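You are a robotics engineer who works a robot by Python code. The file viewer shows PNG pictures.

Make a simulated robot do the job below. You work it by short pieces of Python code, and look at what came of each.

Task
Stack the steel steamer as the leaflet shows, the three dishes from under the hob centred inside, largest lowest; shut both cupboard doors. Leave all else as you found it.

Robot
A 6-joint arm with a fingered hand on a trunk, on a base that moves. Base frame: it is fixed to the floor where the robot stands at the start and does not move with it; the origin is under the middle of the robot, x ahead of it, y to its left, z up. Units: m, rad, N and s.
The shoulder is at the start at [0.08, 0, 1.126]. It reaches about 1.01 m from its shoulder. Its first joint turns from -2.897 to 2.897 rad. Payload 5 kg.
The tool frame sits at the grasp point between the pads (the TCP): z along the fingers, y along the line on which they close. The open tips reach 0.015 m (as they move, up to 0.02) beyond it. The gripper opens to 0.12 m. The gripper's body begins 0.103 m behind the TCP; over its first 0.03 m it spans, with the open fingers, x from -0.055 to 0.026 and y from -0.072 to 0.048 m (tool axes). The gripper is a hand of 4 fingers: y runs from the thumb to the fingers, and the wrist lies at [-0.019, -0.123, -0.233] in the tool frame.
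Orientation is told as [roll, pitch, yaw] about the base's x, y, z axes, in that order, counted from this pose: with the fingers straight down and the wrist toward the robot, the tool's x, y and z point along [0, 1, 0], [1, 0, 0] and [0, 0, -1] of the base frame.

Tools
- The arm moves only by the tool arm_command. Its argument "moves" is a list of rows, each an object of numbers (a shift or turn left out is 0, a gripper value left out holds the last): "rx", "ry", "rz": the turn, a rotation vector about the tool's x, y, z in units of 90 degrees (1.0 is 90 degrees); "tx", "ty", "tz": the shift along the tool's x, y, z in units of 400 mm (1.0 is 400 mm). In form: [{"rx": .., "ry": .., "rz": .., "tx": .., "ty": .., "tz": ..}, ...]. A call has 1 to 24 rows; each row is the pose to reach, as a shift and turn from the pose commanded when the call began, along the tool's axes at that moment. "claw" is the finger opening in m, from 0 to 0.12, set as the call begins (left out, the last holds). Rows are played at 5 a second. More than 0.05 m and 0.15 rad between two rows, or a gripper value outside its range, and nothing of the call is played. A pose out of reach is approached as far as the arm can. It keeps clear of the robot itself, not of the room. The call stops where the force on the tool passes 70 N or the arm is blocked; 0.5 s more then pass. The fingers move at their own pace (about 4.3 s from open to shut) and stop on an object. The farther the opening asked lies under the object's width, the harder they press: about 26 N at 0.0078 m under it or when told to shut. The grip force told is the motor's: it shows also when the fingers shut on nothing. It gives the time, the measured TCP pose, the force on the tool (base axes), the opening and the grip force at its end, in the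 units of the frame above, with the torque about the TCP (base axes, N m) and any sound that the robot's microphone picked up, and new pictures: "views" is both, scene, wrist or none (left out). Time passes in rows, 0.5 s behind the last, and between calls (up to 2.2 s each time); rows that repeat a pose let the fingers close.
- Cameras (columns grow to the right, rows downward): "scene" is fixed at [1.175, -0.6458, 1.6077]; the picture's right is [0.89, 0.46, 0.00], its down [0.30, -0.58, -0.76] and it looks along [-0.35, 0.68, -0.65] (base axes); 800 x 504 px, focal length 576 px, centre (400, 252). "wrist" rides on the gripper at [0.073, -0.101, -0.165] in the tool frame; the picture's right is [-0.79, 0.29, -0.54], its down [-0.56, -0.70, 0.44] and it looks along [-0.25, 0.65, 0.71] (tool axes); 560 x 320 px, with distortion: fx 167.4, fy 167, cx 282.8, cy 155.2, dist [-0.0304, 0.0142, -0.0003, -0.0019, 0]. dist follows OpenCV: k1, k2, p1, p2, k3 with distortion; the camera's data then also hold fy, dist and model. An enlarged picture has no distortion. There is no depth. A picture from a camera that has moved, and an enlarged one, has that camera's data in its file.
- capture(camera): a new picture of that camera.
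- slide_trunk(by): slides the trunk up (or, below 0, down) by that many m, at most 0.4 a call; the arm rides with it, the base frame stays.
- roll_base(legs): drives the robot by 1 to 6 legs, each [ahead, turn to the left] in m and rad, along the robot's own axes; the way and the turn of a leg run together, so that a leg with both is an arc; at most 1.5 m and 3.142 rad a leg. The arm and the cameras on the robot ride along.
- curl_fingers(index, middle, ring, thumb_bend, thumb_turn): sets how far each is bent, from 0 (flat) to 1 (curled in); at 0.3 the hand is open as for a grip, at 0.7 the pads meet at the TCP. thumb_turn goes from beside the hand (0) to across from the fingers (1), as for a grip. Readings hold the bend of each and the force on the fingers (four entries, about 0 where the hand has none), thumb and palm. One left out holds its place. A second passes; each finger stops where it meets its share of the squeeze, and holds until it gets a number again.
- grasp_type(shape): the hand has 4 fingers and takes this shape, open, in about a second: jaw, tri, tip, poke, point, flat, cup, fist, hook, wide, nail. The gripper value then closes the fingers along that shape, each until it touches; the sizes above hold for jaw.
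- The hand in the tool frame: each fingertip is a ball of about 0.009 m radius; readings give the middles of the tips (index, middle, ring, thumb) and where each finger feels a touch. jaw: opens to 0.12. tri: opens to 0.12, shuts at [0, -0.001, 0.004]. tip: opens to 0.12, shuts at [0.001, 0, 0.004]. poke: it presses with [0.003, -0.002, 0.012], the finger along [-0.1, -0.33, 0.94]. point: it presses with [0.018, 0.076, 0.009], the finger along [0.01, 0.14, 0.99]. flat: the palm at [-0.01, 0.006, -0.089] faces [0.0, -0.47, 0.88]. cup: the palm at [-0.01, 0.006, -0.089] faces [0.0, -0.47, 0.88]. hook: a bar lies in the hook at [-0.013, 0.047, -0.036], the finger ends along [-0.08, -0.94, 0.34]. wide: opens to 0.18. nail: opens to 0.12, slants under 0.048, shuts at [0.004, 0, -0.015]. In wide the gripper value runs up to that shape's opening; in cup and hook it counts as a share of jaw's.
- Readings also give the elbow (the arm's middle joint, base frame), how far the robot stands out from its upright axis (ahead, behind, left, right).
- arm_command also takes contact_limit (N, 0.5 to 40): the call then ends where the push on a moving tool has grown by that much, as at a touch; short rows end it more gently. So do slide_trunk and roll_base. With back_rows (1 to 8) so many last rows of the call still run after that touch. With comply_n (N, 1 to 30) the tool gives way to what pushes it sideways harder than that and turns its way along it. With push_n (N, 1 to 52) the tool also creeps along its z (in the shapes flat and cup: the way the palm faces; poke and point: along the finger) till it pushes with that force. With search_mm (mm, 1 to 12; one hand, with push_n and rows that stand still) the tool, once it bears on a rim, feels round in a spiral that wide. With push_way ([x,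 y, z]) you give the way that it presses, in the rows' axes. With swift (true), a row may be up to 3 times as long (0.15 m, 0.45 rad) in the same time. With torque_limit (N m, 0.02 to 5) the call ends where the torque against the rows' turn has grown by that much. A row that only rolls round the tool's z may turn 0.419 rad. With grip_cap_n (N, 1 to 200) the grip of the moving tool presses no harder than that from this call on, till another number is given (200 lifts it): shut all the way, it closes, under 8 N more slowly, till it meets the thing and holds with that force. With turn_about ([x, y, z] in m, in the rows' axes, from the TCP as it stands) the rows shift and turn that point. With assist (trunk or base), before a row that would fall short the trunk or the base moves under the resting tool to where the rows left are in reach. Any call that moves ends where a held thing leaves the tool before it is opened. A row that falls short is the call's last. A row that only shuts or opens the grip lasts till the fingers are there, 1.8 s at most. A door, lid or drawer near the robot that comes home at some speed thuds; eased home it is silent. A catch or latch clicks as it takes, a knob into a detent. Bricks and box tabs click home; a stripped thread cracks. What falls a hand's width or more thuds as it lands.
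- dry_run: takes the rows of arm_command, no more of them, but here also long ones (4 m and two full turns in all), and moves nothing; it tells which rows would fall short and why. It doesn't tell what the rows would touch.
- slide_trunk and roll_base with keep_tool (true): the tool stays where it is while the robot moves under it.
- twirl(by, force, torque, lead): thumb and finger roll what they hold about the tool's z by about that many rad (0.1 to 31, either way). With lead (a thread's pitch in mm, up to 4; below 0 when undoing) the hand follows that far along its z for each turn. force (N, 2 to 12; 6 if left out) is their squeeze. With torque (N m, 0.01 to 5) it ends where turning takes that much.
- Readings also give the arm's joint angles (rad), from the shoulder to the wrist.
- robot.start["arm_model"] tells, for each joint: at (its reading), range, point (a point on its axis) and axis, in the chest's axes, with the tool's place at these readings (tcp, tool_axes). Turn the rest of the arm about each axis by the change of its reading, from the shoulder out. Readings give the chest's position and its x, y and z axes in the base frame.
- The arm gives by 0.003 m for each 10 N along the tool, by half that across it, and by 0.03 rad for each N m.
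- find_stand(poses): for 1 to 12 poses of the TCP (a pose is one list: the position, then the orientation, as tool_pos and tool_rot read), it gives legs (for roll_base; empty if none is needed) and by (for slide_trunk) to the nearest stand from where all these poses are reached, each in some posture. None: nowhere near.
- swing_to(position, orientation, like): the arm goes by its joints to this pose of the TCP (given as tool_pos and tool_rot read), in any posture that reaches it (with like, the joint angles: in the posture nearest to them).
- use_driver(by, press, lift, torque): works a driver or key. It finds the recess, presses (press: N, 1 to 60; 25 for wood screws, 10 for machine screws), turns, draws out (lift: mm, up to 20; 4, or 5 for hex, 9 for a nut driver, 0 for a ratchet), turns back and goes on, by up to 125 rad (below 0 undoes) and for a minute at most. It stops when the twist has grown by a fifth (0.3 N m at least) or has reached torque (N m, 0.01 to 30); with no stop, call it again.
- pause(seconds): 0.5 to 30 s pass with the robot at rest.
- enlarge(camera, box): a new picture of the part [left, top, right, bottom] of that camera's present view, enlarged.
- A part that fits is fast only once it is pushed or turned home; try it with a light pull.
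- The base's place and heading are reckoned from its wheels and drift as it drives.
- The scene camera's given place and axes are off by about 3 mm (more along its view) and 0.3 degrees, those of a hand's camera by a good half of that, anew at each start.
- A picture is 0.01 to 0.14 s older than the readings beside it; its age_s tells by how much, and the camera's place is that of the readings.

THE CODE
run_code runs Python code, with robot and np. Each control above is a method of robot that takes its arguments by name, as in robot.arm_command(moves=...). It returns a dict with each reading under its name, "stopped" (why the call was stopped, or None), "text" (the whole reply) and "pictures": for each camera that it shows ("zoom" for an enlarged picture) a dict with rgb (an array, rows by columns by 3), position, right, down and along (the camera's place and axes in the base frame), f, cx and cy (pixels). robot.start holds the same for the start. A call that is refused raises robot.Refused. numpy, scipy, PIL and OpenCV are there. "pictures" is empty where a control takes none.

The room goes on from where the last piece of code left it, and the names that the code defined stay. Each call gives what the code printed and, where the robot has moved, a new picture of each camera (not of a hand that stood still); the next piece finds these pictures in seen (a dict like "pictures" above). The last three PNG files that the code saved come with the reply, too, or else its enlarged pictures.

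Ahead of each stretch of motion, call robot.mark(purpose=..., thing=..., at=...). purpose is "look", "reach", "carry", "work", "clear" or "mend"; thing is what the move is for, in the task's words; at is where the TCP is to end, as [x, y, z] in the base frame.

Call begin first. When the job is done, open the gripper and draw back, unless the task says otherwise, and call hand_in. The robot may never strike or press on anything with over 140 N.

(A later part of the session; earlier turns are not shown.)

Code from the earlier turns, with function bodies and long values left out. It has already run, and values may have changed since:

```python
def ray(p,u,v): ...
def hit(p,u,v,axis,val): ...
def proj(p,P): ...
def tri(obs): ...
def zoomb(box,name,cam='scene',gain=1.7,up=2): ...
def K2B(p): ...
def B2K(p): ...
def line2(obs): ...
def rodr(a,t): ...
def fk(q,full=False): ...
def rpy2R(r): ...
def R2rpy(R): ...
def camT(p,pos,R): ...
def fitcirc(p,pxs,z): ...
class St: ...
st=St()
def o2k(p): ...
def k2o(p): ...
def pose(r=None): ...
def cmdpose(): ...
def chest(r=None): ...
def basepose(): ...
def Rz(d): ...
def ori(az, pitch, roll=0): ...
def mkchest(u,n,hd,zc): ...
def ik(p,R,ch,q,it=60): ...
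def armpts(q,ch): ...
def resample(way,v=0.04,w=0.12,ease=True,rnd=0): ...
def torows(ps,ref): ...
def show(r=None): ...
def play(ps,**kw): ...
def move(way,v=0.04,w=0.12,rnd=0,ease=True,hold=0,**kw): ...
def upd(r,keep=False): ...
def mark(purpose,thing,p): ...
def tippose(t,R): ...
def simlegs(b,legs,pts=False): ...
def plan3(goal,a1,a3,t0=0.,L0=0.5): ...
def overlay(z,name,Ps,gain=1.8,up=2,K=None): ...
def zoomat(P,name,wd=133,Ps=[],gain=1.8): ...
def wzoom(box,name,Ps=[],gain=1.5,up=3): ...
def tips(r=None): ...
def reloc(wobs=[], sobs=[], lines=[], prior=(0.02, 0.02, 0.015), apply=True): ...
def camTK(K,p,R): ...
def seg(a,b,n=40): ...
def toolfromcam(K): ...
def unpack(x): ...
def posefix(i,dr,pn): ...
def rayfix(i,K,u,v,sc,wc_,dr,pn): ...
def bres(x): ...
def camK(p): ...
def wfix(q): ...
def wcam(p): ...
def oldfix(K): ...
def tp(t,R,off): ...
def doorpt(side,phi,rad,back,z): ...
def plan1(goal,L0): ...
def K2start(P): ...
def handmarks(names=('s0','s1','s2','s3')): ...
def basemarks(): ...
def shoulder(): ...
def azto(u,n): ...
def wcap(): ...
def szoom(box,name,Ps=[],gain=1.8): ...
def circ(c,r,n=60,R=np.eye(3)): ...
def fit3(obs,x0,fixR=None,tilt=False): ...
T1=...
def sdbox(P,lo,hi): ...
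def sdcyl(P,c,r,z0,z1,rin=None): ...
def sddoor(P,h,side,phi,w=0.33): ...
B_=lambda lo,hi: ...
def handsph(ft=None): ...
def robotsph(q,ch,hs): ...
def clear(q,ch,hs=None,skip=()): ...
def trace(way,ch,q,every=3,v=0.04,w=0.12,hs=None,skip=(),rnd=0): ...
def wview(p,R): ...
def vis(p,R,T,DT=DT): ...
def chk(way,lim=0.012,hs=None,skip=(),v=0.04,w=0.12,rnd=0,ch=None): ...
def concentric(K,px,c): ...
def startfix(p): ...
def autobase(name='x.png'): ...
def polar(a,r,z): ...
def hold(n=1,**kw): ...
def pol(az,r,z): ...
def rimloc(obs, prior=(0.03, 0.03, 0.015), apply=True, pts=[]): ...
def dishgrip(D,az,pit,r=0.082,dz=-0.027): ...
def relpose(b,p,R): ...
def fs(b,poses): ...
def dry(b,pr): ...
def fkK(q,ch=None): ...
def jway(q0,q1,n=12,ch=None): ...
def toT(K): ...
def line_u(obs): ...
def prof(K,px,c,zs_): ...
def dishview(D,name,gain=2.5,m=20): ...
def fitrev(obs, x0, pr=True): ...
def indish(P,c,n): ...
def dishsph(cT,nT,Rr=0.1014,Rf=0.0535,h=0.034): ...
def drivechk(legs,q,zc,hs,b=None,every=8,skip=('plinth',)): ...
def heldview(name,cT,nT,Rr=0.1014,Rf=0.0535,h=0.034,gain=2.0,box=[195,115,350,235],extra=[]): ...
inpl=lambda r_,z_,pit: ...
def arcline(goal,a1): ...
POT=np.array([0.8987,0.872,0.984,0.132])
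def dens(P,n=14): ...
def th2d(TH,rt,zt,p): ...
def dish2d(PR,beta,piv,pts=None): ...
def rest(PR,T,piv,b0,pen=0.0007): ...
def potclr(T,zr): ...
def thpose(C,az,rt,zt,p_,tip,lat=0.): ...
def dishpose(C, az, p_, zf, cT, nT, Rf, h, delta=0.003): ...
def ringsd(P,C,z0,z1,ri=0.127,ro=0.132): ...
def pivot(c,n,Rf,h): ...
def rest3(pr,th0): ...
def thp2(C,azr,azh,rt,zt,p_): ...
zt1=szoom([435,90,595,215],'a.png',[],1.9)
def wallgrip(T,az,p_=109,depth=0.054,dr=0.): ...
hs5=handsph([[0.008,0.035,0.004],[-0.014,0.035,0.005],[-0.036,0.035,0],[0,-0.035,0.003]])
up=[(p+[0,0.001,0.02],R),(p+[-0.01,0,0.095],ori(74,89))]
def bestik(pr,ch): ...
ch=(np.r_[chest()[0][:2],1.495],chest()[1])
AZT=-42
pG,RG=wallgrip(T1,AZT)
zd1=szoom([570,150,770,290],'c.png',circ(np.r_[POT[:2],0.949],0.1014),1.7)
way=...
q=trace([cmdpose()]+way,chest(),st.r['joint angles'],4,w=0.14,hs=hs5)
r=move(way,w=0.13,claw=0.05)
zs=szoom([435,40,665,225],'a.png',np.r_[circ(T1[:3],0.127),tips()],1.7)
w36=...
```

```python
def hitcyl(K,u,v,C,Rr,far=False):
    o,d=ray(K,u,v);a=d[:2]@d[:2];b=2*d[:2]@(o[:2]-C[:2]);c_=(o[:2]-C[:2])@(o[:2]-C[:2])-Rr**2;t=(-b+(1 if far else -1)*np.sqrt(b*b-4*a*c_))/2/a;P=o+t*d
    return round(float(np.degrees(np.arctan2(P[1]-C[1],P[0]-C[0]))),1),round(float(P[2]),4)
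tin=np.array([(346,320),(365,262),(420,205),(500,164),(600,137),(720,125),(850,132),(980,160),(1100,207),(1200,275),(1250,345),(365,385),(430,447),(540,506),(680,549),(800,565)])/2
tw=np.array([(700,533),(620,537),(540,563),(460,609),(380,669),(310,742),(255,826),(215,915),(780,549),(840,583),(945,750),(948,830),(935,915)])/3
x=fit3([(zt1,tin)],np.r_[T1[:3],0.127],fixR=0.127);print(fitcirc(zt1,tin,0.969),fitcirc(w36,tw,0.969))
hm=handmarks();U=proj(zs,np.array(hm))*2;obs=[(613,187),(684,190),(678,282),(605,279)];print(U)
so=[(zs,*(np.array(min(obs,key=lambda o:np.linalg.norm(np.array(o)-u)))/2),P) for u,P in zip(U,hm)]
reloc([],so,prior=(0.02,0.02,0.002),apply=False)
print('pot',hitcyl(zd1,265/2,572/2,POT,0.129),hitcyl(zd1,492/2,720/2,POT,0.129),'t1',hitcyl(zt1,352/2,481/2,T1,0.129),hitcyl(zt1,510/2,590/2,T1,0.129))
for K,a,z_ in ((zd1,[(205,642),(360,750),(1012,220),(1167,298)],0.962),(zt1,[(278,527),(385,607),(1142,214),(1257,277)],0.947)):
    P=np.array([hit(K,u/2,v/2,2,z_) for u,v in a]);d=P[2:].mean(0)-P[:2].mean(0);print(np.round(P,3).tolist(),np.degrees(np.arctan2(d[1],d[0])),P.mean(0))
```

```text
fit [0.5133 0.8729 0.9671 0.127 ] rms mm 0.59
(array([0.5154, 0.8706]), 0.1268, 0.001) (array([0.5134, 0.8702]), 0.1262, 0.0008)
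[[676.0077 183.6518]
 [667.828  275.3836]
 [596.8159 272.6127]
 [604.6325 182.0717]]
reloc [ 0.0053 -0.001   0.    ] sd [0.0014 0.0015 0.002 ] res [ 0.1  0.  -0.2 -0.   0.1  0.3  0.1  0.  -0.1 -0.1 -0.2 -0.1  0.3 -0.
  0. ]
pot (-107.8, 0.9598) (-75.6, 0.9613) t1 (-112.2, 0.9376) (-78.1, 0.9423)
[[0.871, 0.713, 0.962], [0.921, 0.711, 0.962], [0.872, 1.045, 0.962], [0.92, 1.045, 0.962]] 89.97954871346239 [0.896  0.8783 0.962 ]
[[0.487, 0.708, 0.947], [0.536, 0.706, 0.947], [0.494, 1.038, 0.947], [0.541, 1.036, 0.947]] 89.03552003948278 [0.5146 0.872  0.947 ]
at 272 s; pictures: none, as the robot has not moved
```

```python
T1=np.array([0.5155,0.8706,0.969,0.132]);st.tc=st.tc+[0.003,0,0]
pG,RG=wallgrip(T1,AZT,dr=-0.0005)
r=move([(wallgrip(T1,AZT,dr=-0.002)[0]+[0,0,0.05],RG),(pG,RG)],v=0.025)
assert not r['stopped'] and max(r['finger forces'])<1
r=hold(3,claw=0.0);print(r['fingertips'])
zs=szoom([435,40,665,225],'a.png',np.r_[circ(T1[:3],0.127),tips()],1.7)
w37=wzoom([0,0,420,320],'b.png',np.r_[circ(T1[:3],0.127),circ(POT[:3],0.127)],gain=1.8)
```

```text
t 273.2 stop None TCP [0.612  0.7848 0.9164] z [-0.2382  0.2183 -0.9464] y [ 0.7056 -0.6307 -0.3231]
 F [0.5 0.3 0.4] T [-0.01 -0.01  0.  ] gap 0.0508 grip 0.0 ff [0.0, 0.0, 0.1, 0.1, 0.0, 0.0] bend [0.54, 0.53, 0.53, 0.53, 1.0]
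 q [-1.239, 0.881, 0.0, 0.457, -0.197, -1.585, 2.487] chest z 1.5217 base [0.6067 0.1064 0.4925]
  | joints allow a turn about the tool's z of: [0.0, -3.84]
t 276.3 stop None TCP [0.6122 0.7838 0.915 ] z [-0.2343  0.2099 -0.9492] y [ 0.7071 -0.6333 -0.3146]
 F [-0.2  0.7 -0.2] T [-0.27 -0.27 -0.02] gap 0.0015 grip 26.5 ff [16.2, 5.2, 0.3, 0.0, 23.5, 0.0] bend [0.7, 0.7, 0.71, 0.7, 1.0]
 q [-1.241, 0.897, 0.0, 0.422, -0.202, -1.576, 2.492] chest z 1.5217 base [0.6067 0.1064 0.4925]
  | mean force: [0.05, 0.14, -0.09]
  | touch: [[0.0089, 0.0034, 0.0069], [-0.0117, 0.004, 0.0076], -, [0.0012, -0.0005, 0.0005]]
  | joints allow a turn about the tool's z of: [0.0, -3.84]
[[0.009, 0.0092, 0.0057], [-0.0139, 0.01, 0.0037], [-0.0352, 0.0052, 0.0008], [0.0011, -0.0084, 0.0026]]
at 276 s; pictures: scene, wrist, a.png, b.png
```

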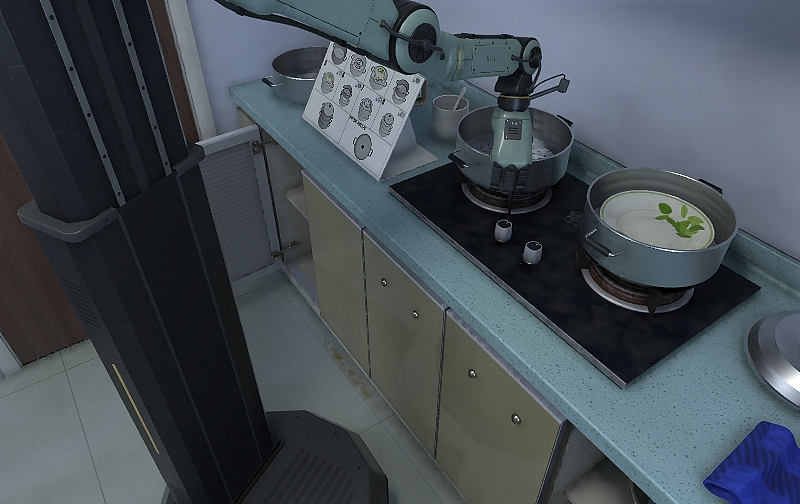

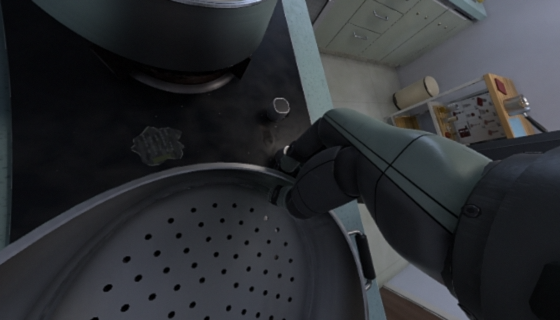

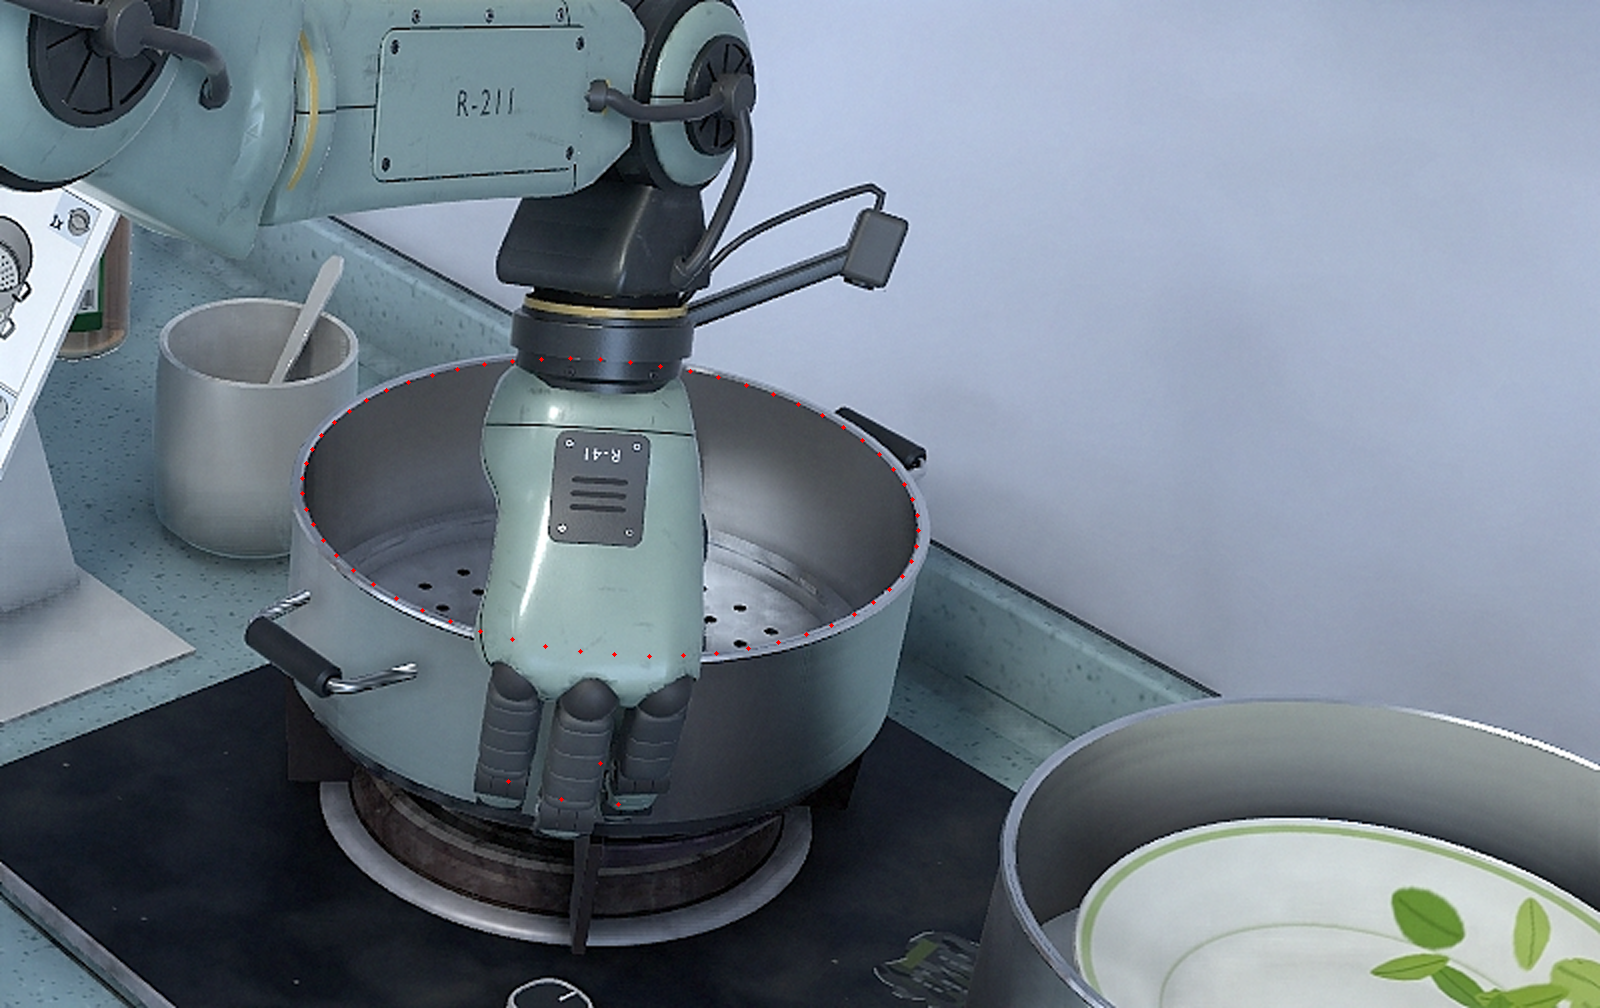

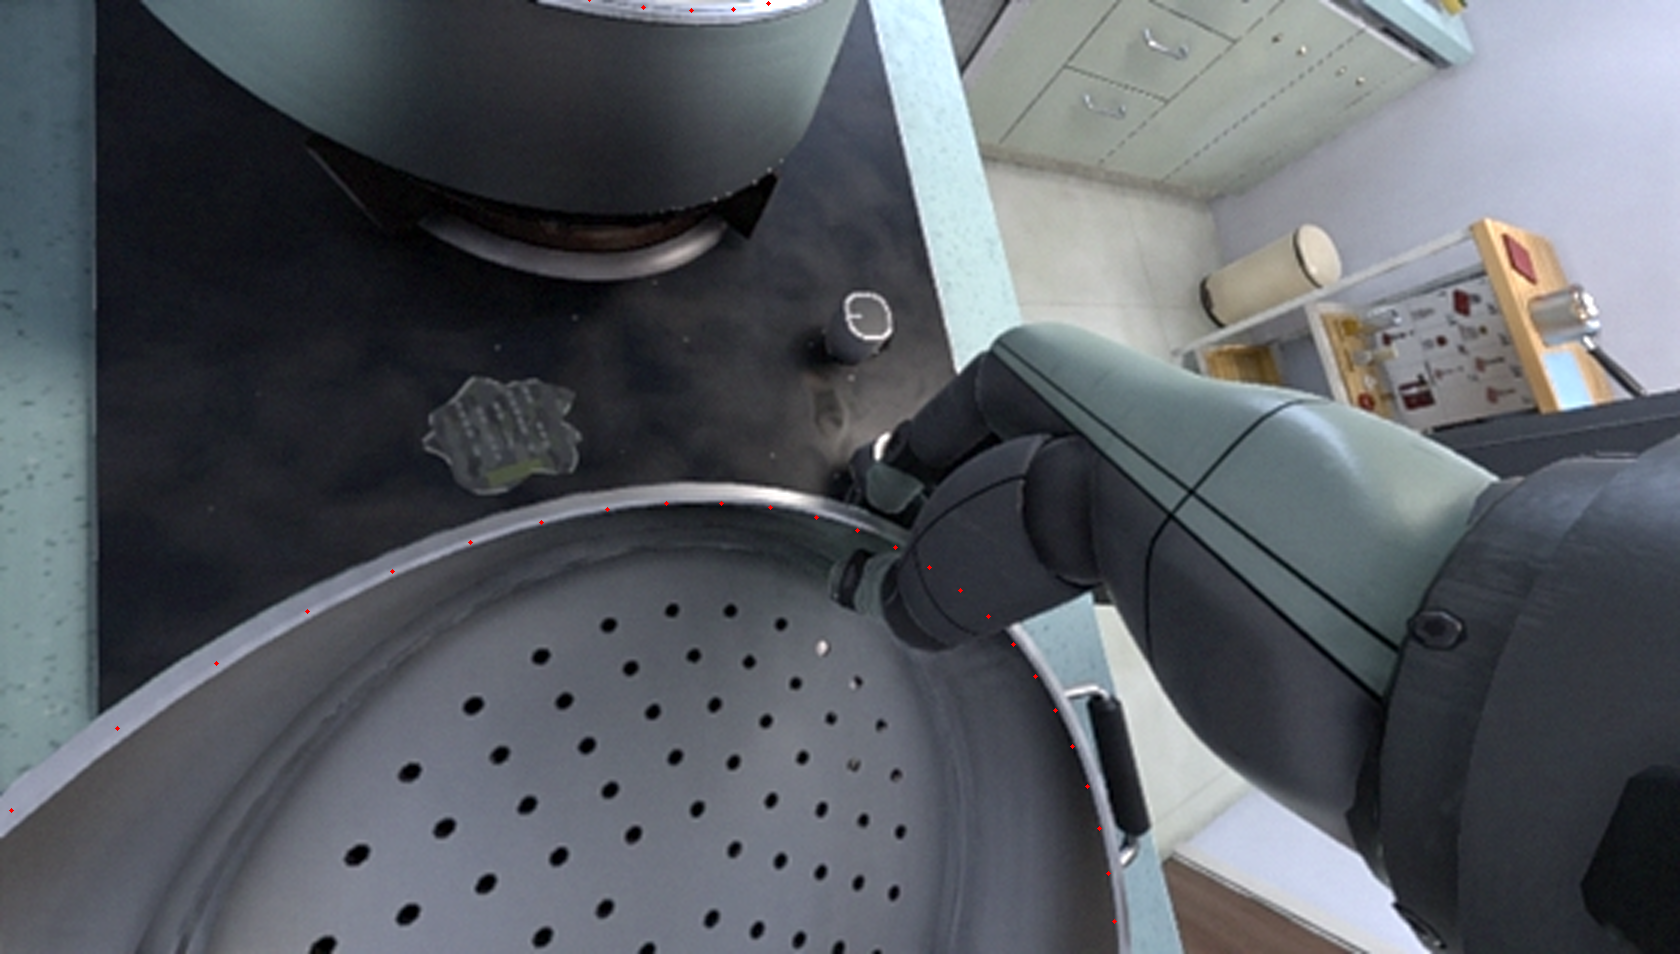

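```python
p,R=pose();tcT,tnT=R.T@(T1[:3]-p),R.T@np.array([0,0,1.]);thT=R.T@np.array([np.cos(np.radians(88.5)),np.sin(np.radians(88.5)),0])
mark('carry','steamer tier',wallgrip(POT+[0,0,0.081,0],AZT)[0])
r=move([wallgrip(T1+[0,0,0.008,0],AZT,111),wallgrip(T1+[0,0,0.045,0],AZT,112)],v=0.01);print(r['fingertips'])
def tiercirc(r_=0.127,h=0.):
    p,R=pose();return dishsph(p+R@(tcT-h*tnT),R@tnT,r_)[:24,:3]
zs=szoom([425,50,605,215],'a.png',tiercirc(),1.9)
w38=wzoom([0,0,420,320],'b.png',tiercirc(),gain=1.8)
```

```text
t 278.0 stop None TCP [0.6118 0.7836 0.9594] z [-0.2737  0.2475 -0.9294] y [ 0.691  -0.6215 -0.3691]
 F [-0.1  0.9 -3.2] T [-0.37 -0.33 -0.01] gap 0.0019 grip 26.2 ff [20.2, 6.1, 0.6, 0.0, 25.9, 0.0] bend [0.7, 0.7, 0.72, 0.7, 1.0]
 q [-1.227, 0.761, 0.0, 0.833, -0.173, -1.798, 2.433] chest z 1.5205 base [0.6067 0.1064 0.4925]
  | touch: [[0.004, 0.0043, 0.006], [-0.0119, 0.0039, 0.0064], [-0.0327, -0.004, 0.0013], [-0.001, -0.0007, -0.0012]]
  | joints allow a turn about the tool's z of: [0.524, -4.363]
[[0.0044, 0.0094, 0.0051], [-0.0139, 0.01, 0.0037], [-0.0353, 0.0029, -0.001], [-0.001, -0.0077, 0.0021]]
at 278 s; pictures: scene, wrist, a.png, b.png
```

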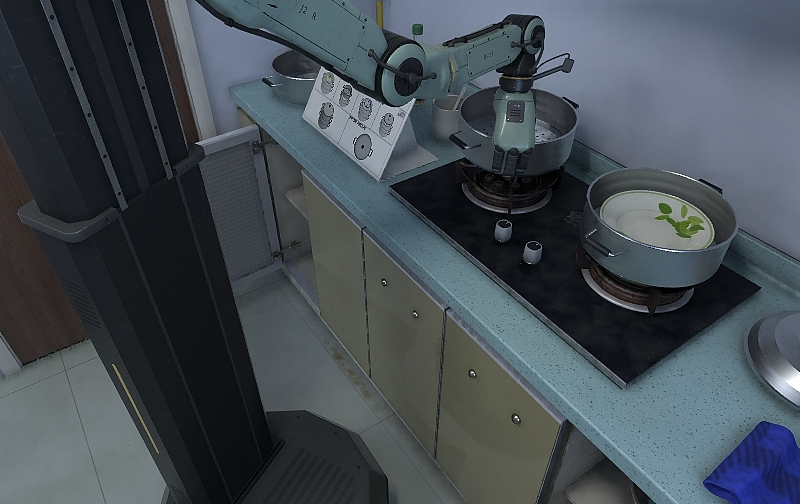

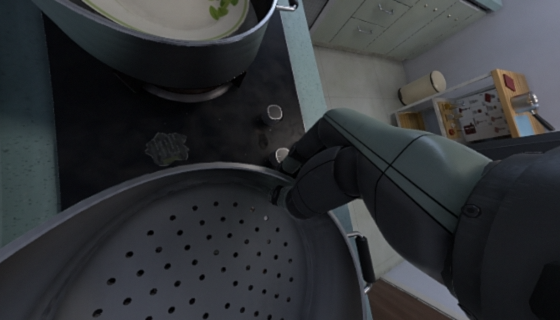

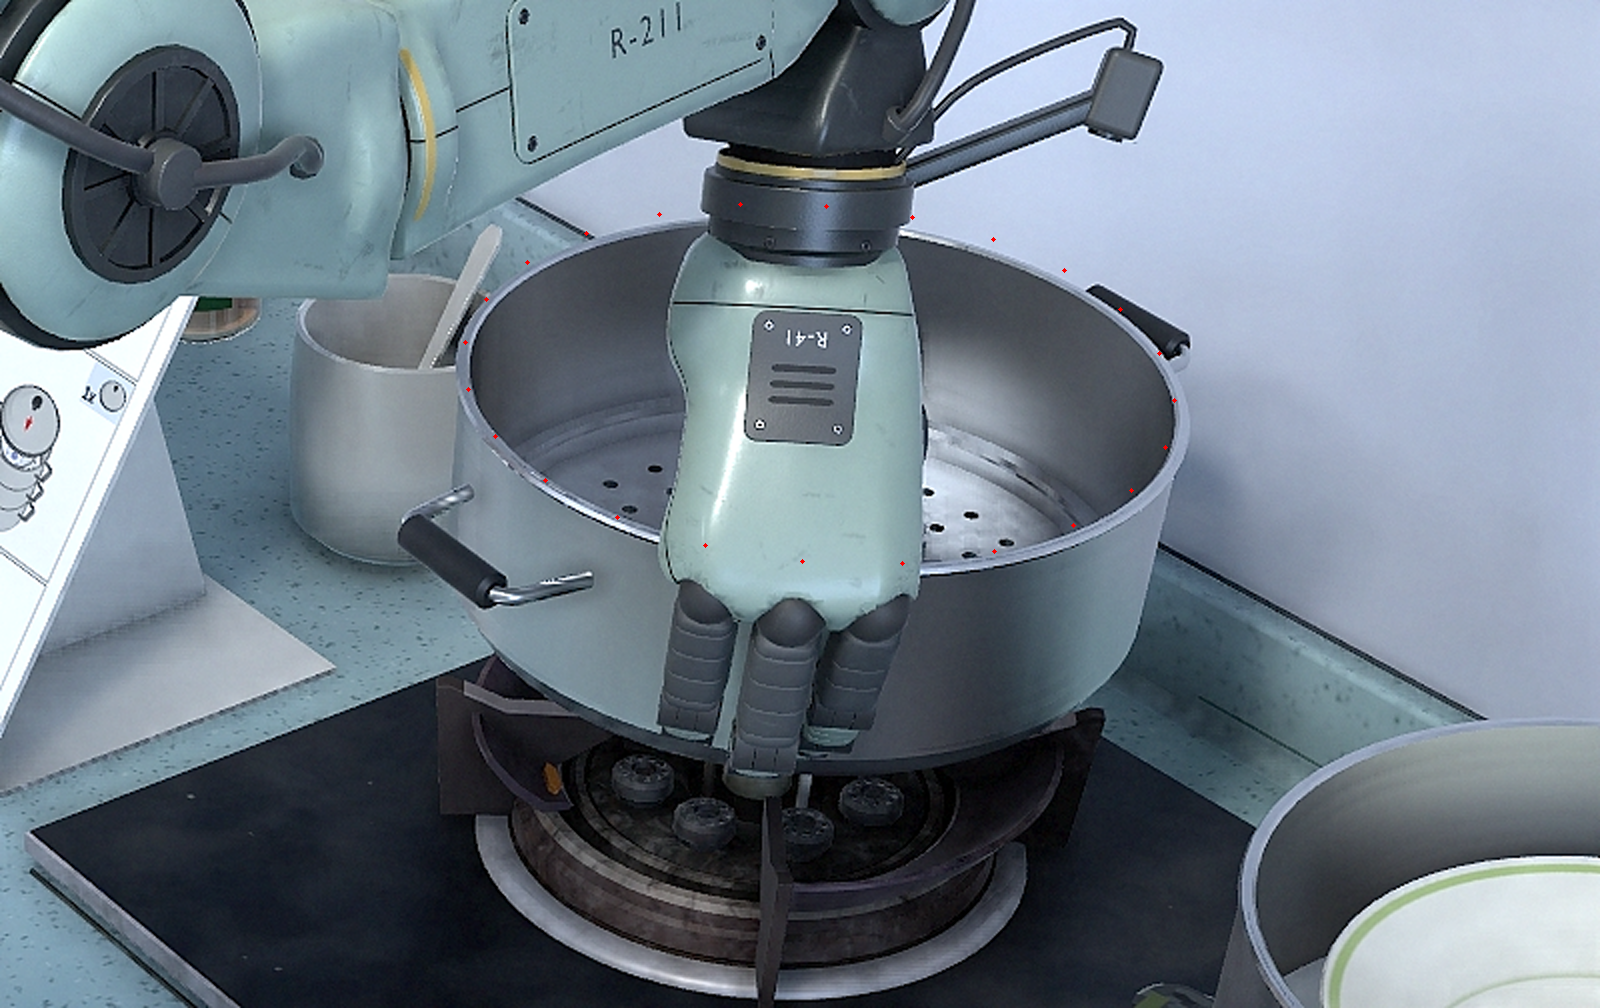

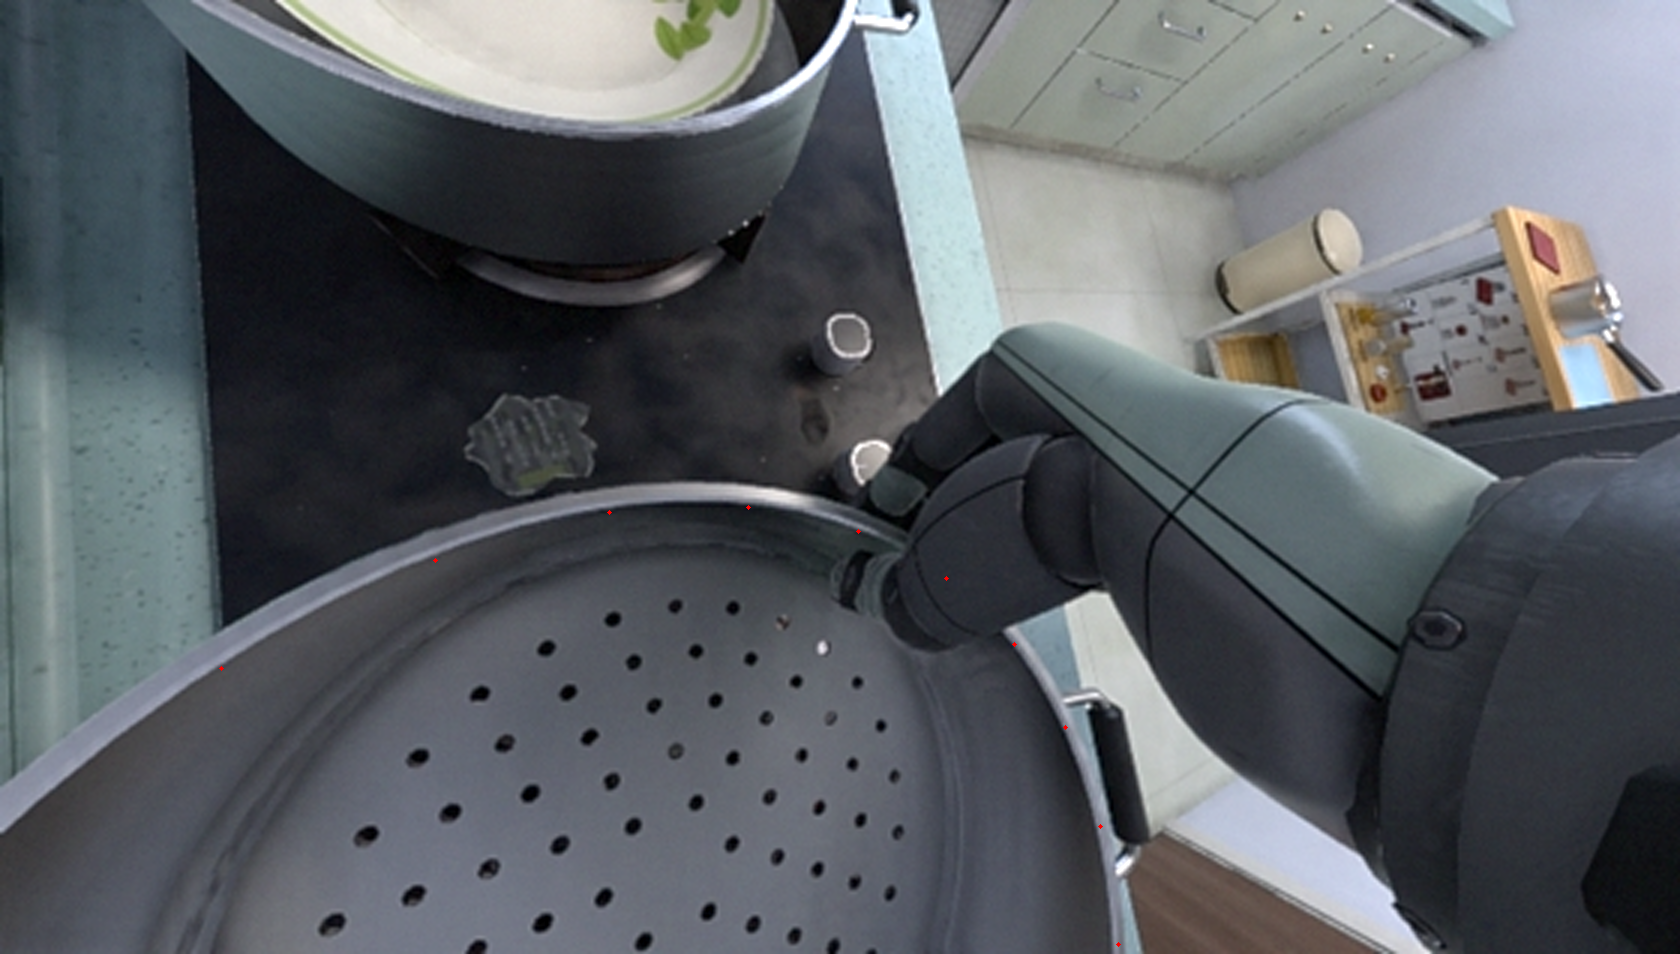

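```python
way=[wallgrip(T1+[0.05,0.012,0.125,0],AZT,112),wallgrip(T1+[0.13,0.012,0.138,0],AZT+0.5,112),wallgrip(POT+[-0.05,0,0.122,0],AZT+1.5,112),wallgrip(POT+[0,0,0.112,0],AZT+1.5,111.5)]
q=trace([cmdpose()]+way,chest(),st.r['joint angles'],2,v=0.03,hs=hs5[:6])
r=move(way,v=0.03,rnd=0.7)
zs=szoom([560,90,780,300],'a.png',np.r_[tiercirc(),circ(POT[:3],0.132)],1.8)
w38=wzoom([0,0,420,320],'b.png',np.r_[tiercirc(),circ(POT[:3],0.132)],gain=1.8)
```

```text
0 [0.612 0.784 0.959] q [-1.23  0.76  0.83 -0.17 -1.79  2.43] e 0.0 wr [0.58 0.79 1.22] (0.074, 't1', 3)
2 [0.636 0.79  0.998] q [-1.19  0.77  0.94 -0.18 -1.9   2.37] e 0.0 wr [0.6  0.79 1.26] (0.116, 't1', 2)
4 [0.672 0.796 1.041] q [-1.13  0.79  1.02 -0.2  -1.99  2.29] e 0.0 wr [0.64 0.8  1.3 ] (0.156, 'pot', 3)
6 [0.73  0.797 1.05 ] q [-1.04  0.79  1.04 -0.22 -1.99  2.19] e 0.0 wr [0.7  0.8  1.31] (0.146, 'pot', 3)
8 [0.789 0.795 1.052] q [-0.95  0.8   1.03 -0.23 -1.97  2.09] e 0.0 wr [0.76 0.8  1.31] (0.144, 'pot', 3)
10 [0.848 0.792 1.051] q [-0.86  0.82  0.98 -0.24 -1.92  2.  ] e 0.0 wr [0.82 0.8  1.31] (0.144, 'pot', 2)
12 [0.907 0.79  1.051] q [-0.78  0.87  0.89 -0.25 -1.86  1.92] e 0.0 wr [0.87 0.79 1.31] (0.143, 'pot', 2)
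14 [0.965 0.788 1.047] q [-0.7   0.95  0.73 -0.25 -1.75  1.86] e 0.0 wr [0.93 0.79 1.31] (0.14, 'pot', 3)
16 [0.997 0.788 1.041] q [-0.66  1.02  0.55 -0.26 -1.65  1.85] e 0.0 wr [0.96 0.79 1.3 ] (0.138, 'pot', 3)
  min clearance (0.074, 't1', 3, 0)
t 281.7 stop None TCP [0.9961 0.7863 1.0409] z [-0.281   0.2436 -0.9283] y [ 0.7031 -0.6061 -0.3718]
 F [ 0.4 -0.5 -4.2] T [-0.39 -0.41  0.02] gap 0.0011 grip 26.6 ff [18.0, 3.9, 3.8, 0.1, 26.4, 0.1] bend [0.7, 0.7, 0.72, 0.7, 1.0]
 q [-0.658, 1.004, 0.0, 0.586, -0.257, -1.663, 1.848] chest z 1.5214 base [0.6067 0.1064 0.4925]
  | touch: [[0.0125, 0.0028, 0.0071], [-0.011, 0.0039, 0.0081], [-0.0339, -0.004, 0.0018], [0.0031, -0.0019, -0.0001]]
  | joints allow a turn about the tool's z of: [0.0, -2.793]
at 282 s; pictures: scene, wrist, a.png, b.png
```

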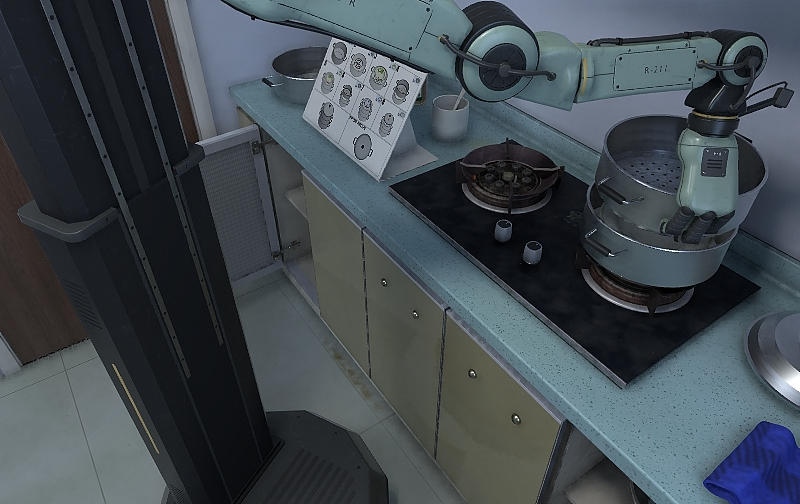

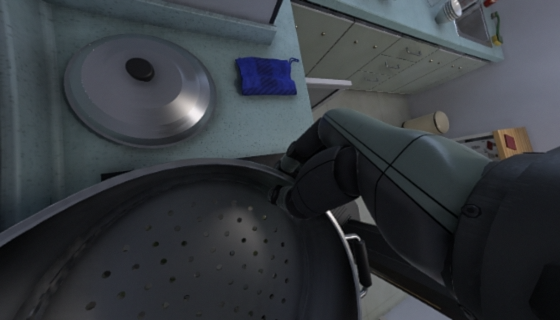

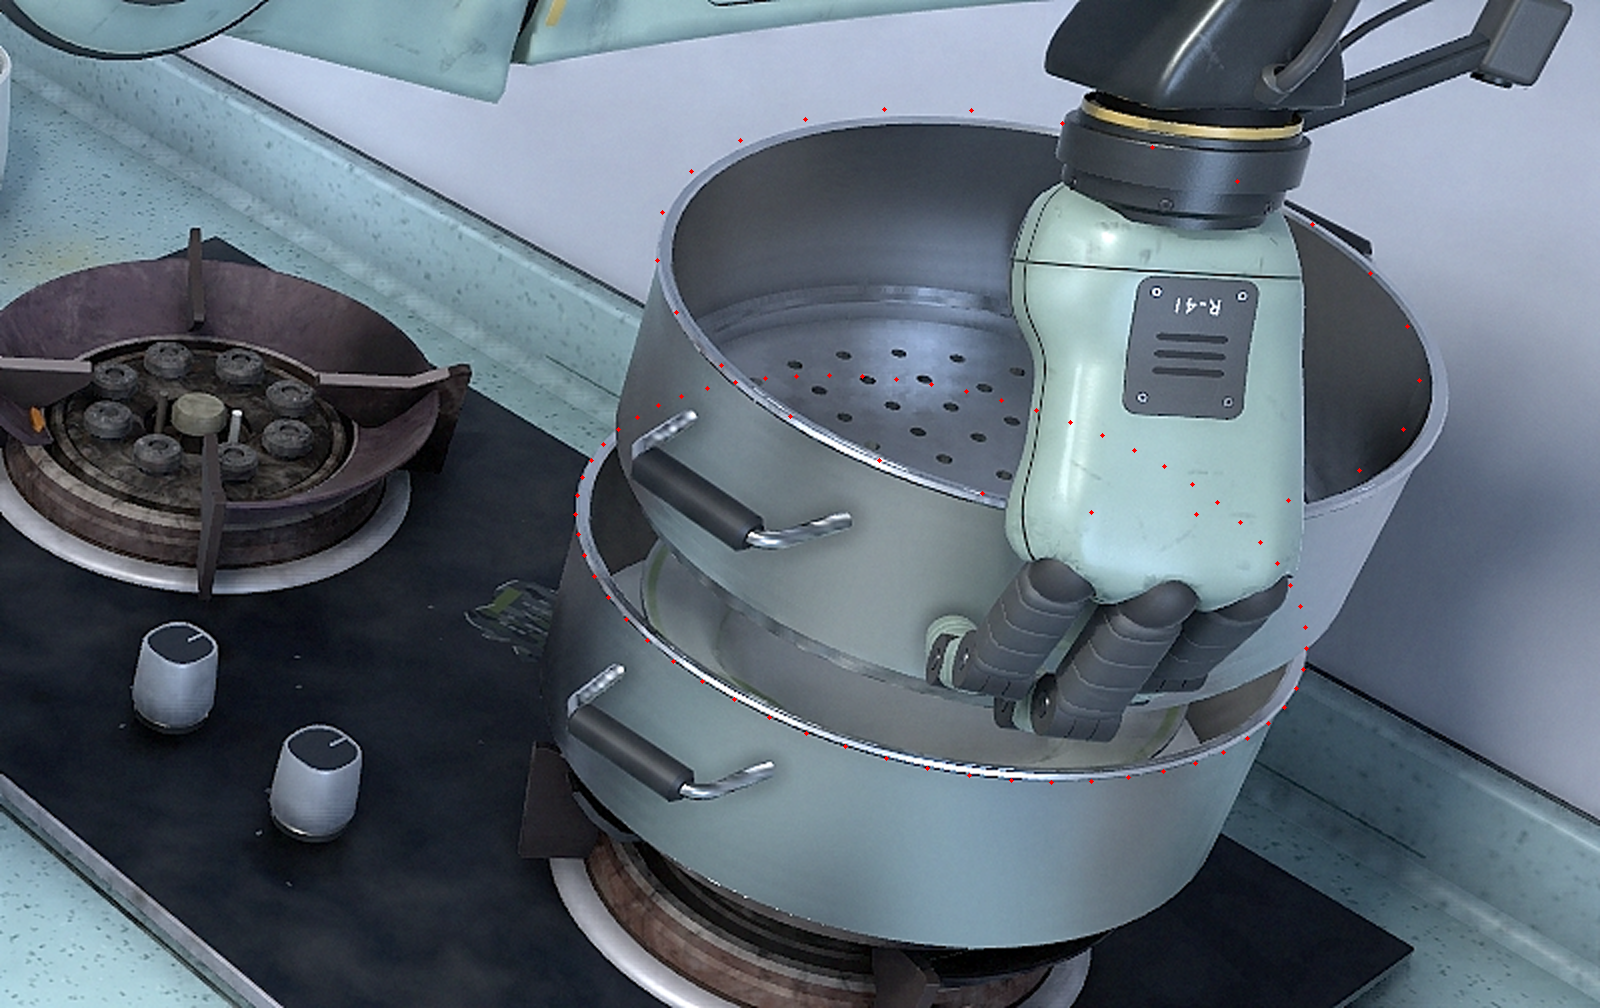

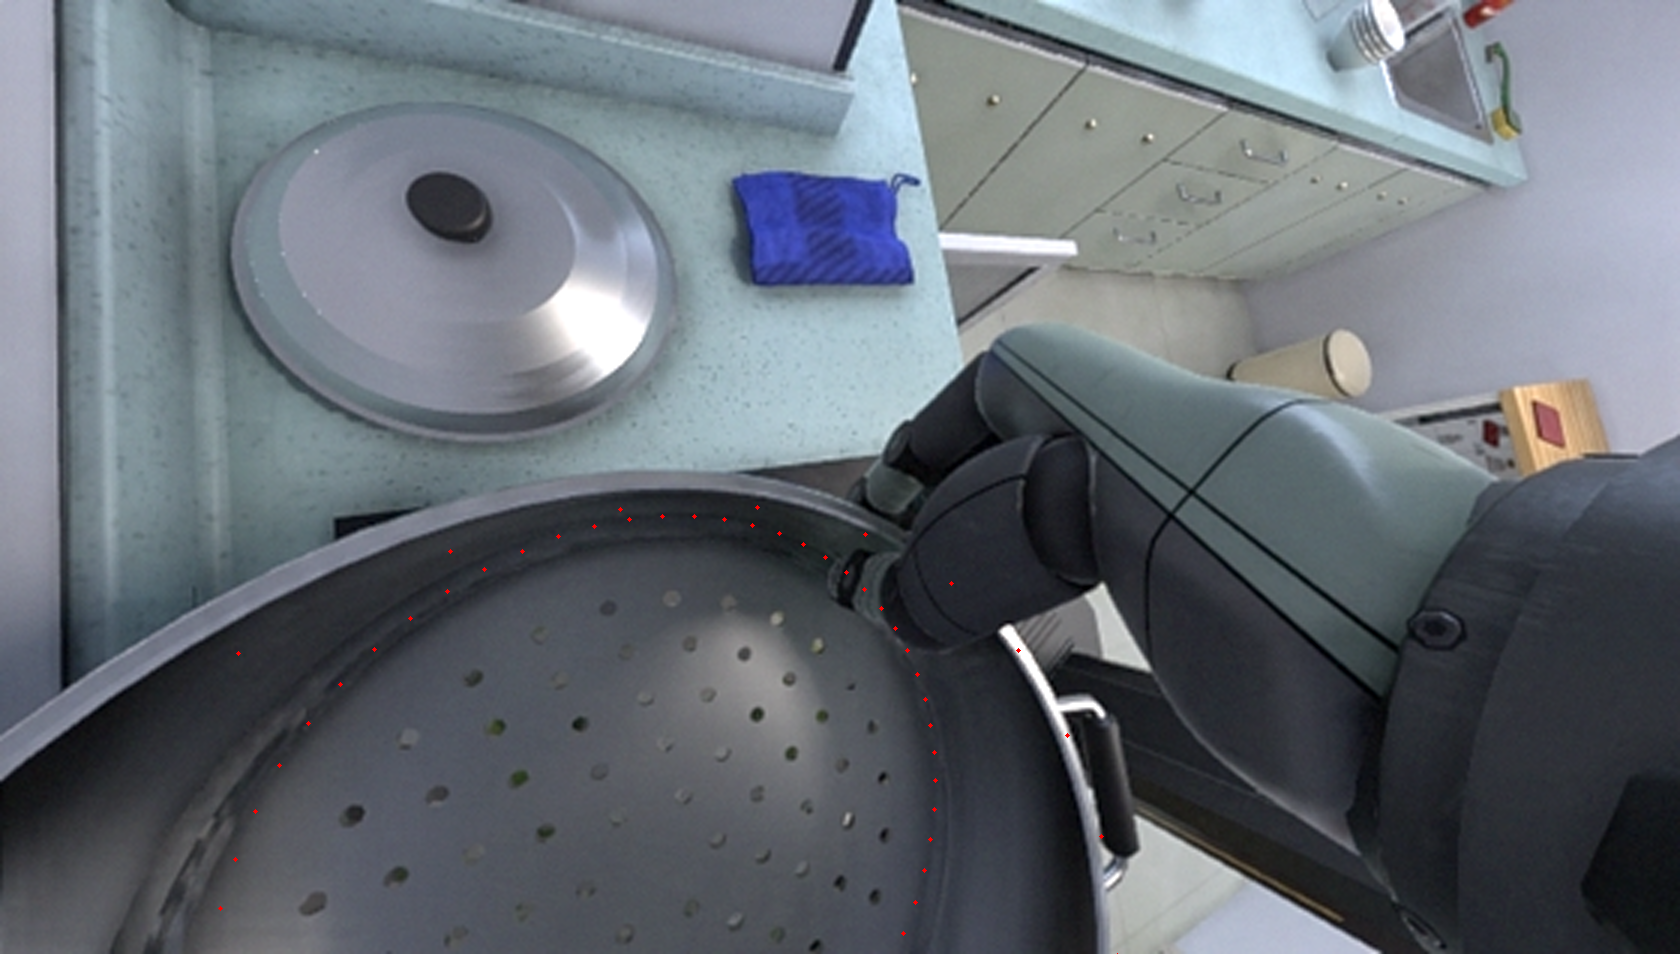

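```python
def screwloc(K,obs,prior=(0.02,0.02,0.002)):
    hm=handmarks();U=proj(K,np.array(hm))*2;O=np.array(obs,float);U=U-U.mean(0)+O.mean(0)
    return reloc([],[(K,*(O[np.linalg.norm(O-u,axis=1).argmin()]/2),P) for u,P in zip(U,hm)],prior=prior)
fx=screwloc(zs,[(1156,292),(1242,296),(1228,402),(1143,398)]);w38=fx(w38)
rs=np.array([(671,255),(685,205),(725,165),(790,137),(880,124),(970,126),(1050,136),(1320,238),(1380,290),(1420,348),(1433,400),(1415,447),(1370,480),(1320,498),(685,305),(730,363),(800,416),(890,462),(1000,497)])/2
rp=np.array([(0,783),(100,706),(200,640),(300,583),(400,540),(500,509),(600,491),(700,490),(780,502),(850,524),(895,547),(1003,640),(1040,700),(1070,775),(1090,850),(1097,930)])/3
c,n=fitrev([(zs,rs,0.127,0),(w38,rp,0.127,0)],[0.9,0.875,1.095,0,0])
c2,n2=fitrev([(zs,rs,0.127,0)],[0.9,0.875,1.095,0,0]);c3,n3=fitrev([(w38,rp,0.127,0)],[0.9,0.875,1.095,0,0])
print(hitcyl(zs,691/2,415/2,c,0.129),hitcyl(zs,846/2,520/2,c,0.129),hitcyl(zs,620/2,670/2,POT,0.129),hitcyl(zs,770/2,769/2,POT,0.129))
wl2=wzoom([55,25,225,155],'c.png',[],gain=1.6)
za=szoom([575,170,675,250],'a.png',[],2.2);zb=szoom([670,190,770,270],'b.png',[],2.2)
```

```text
reloc [-0.0013 -0.0021 -0.    ] sd [0.0009 0.0015 0.002 ] res [ 0.1  0.  -0.   0.   0.   0.  -0.   0.   0.  -0.1 -0.1 -0.  -0.1 -0.1
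 -0. ]
centre [0.904  0.8724 1.0991] tilt 2.5 toward -20 rms mm 0.77 sd [0.0001 0.0002 0.0001 0.0017 0.0013]
centre [0.9044 0.8729 1.0991] tilt 2.4 toward -24 rms mm 0.59 sd [0.0006 0.0012 0.0007 0.0019 0.0019]
centre [0.904  0.8739 1.0955] tilt 1.8 toward 68 rms mm 0.29 sd [0.0003 0.0005 0.001  0.0159 0.0127]
(-110.8, 1.0721) (-78.8, 1.0701) (-107.6, 0.9598) (-75.6, 0.9608)
at 282 s; pictures: c.png, a.png, b.png
```

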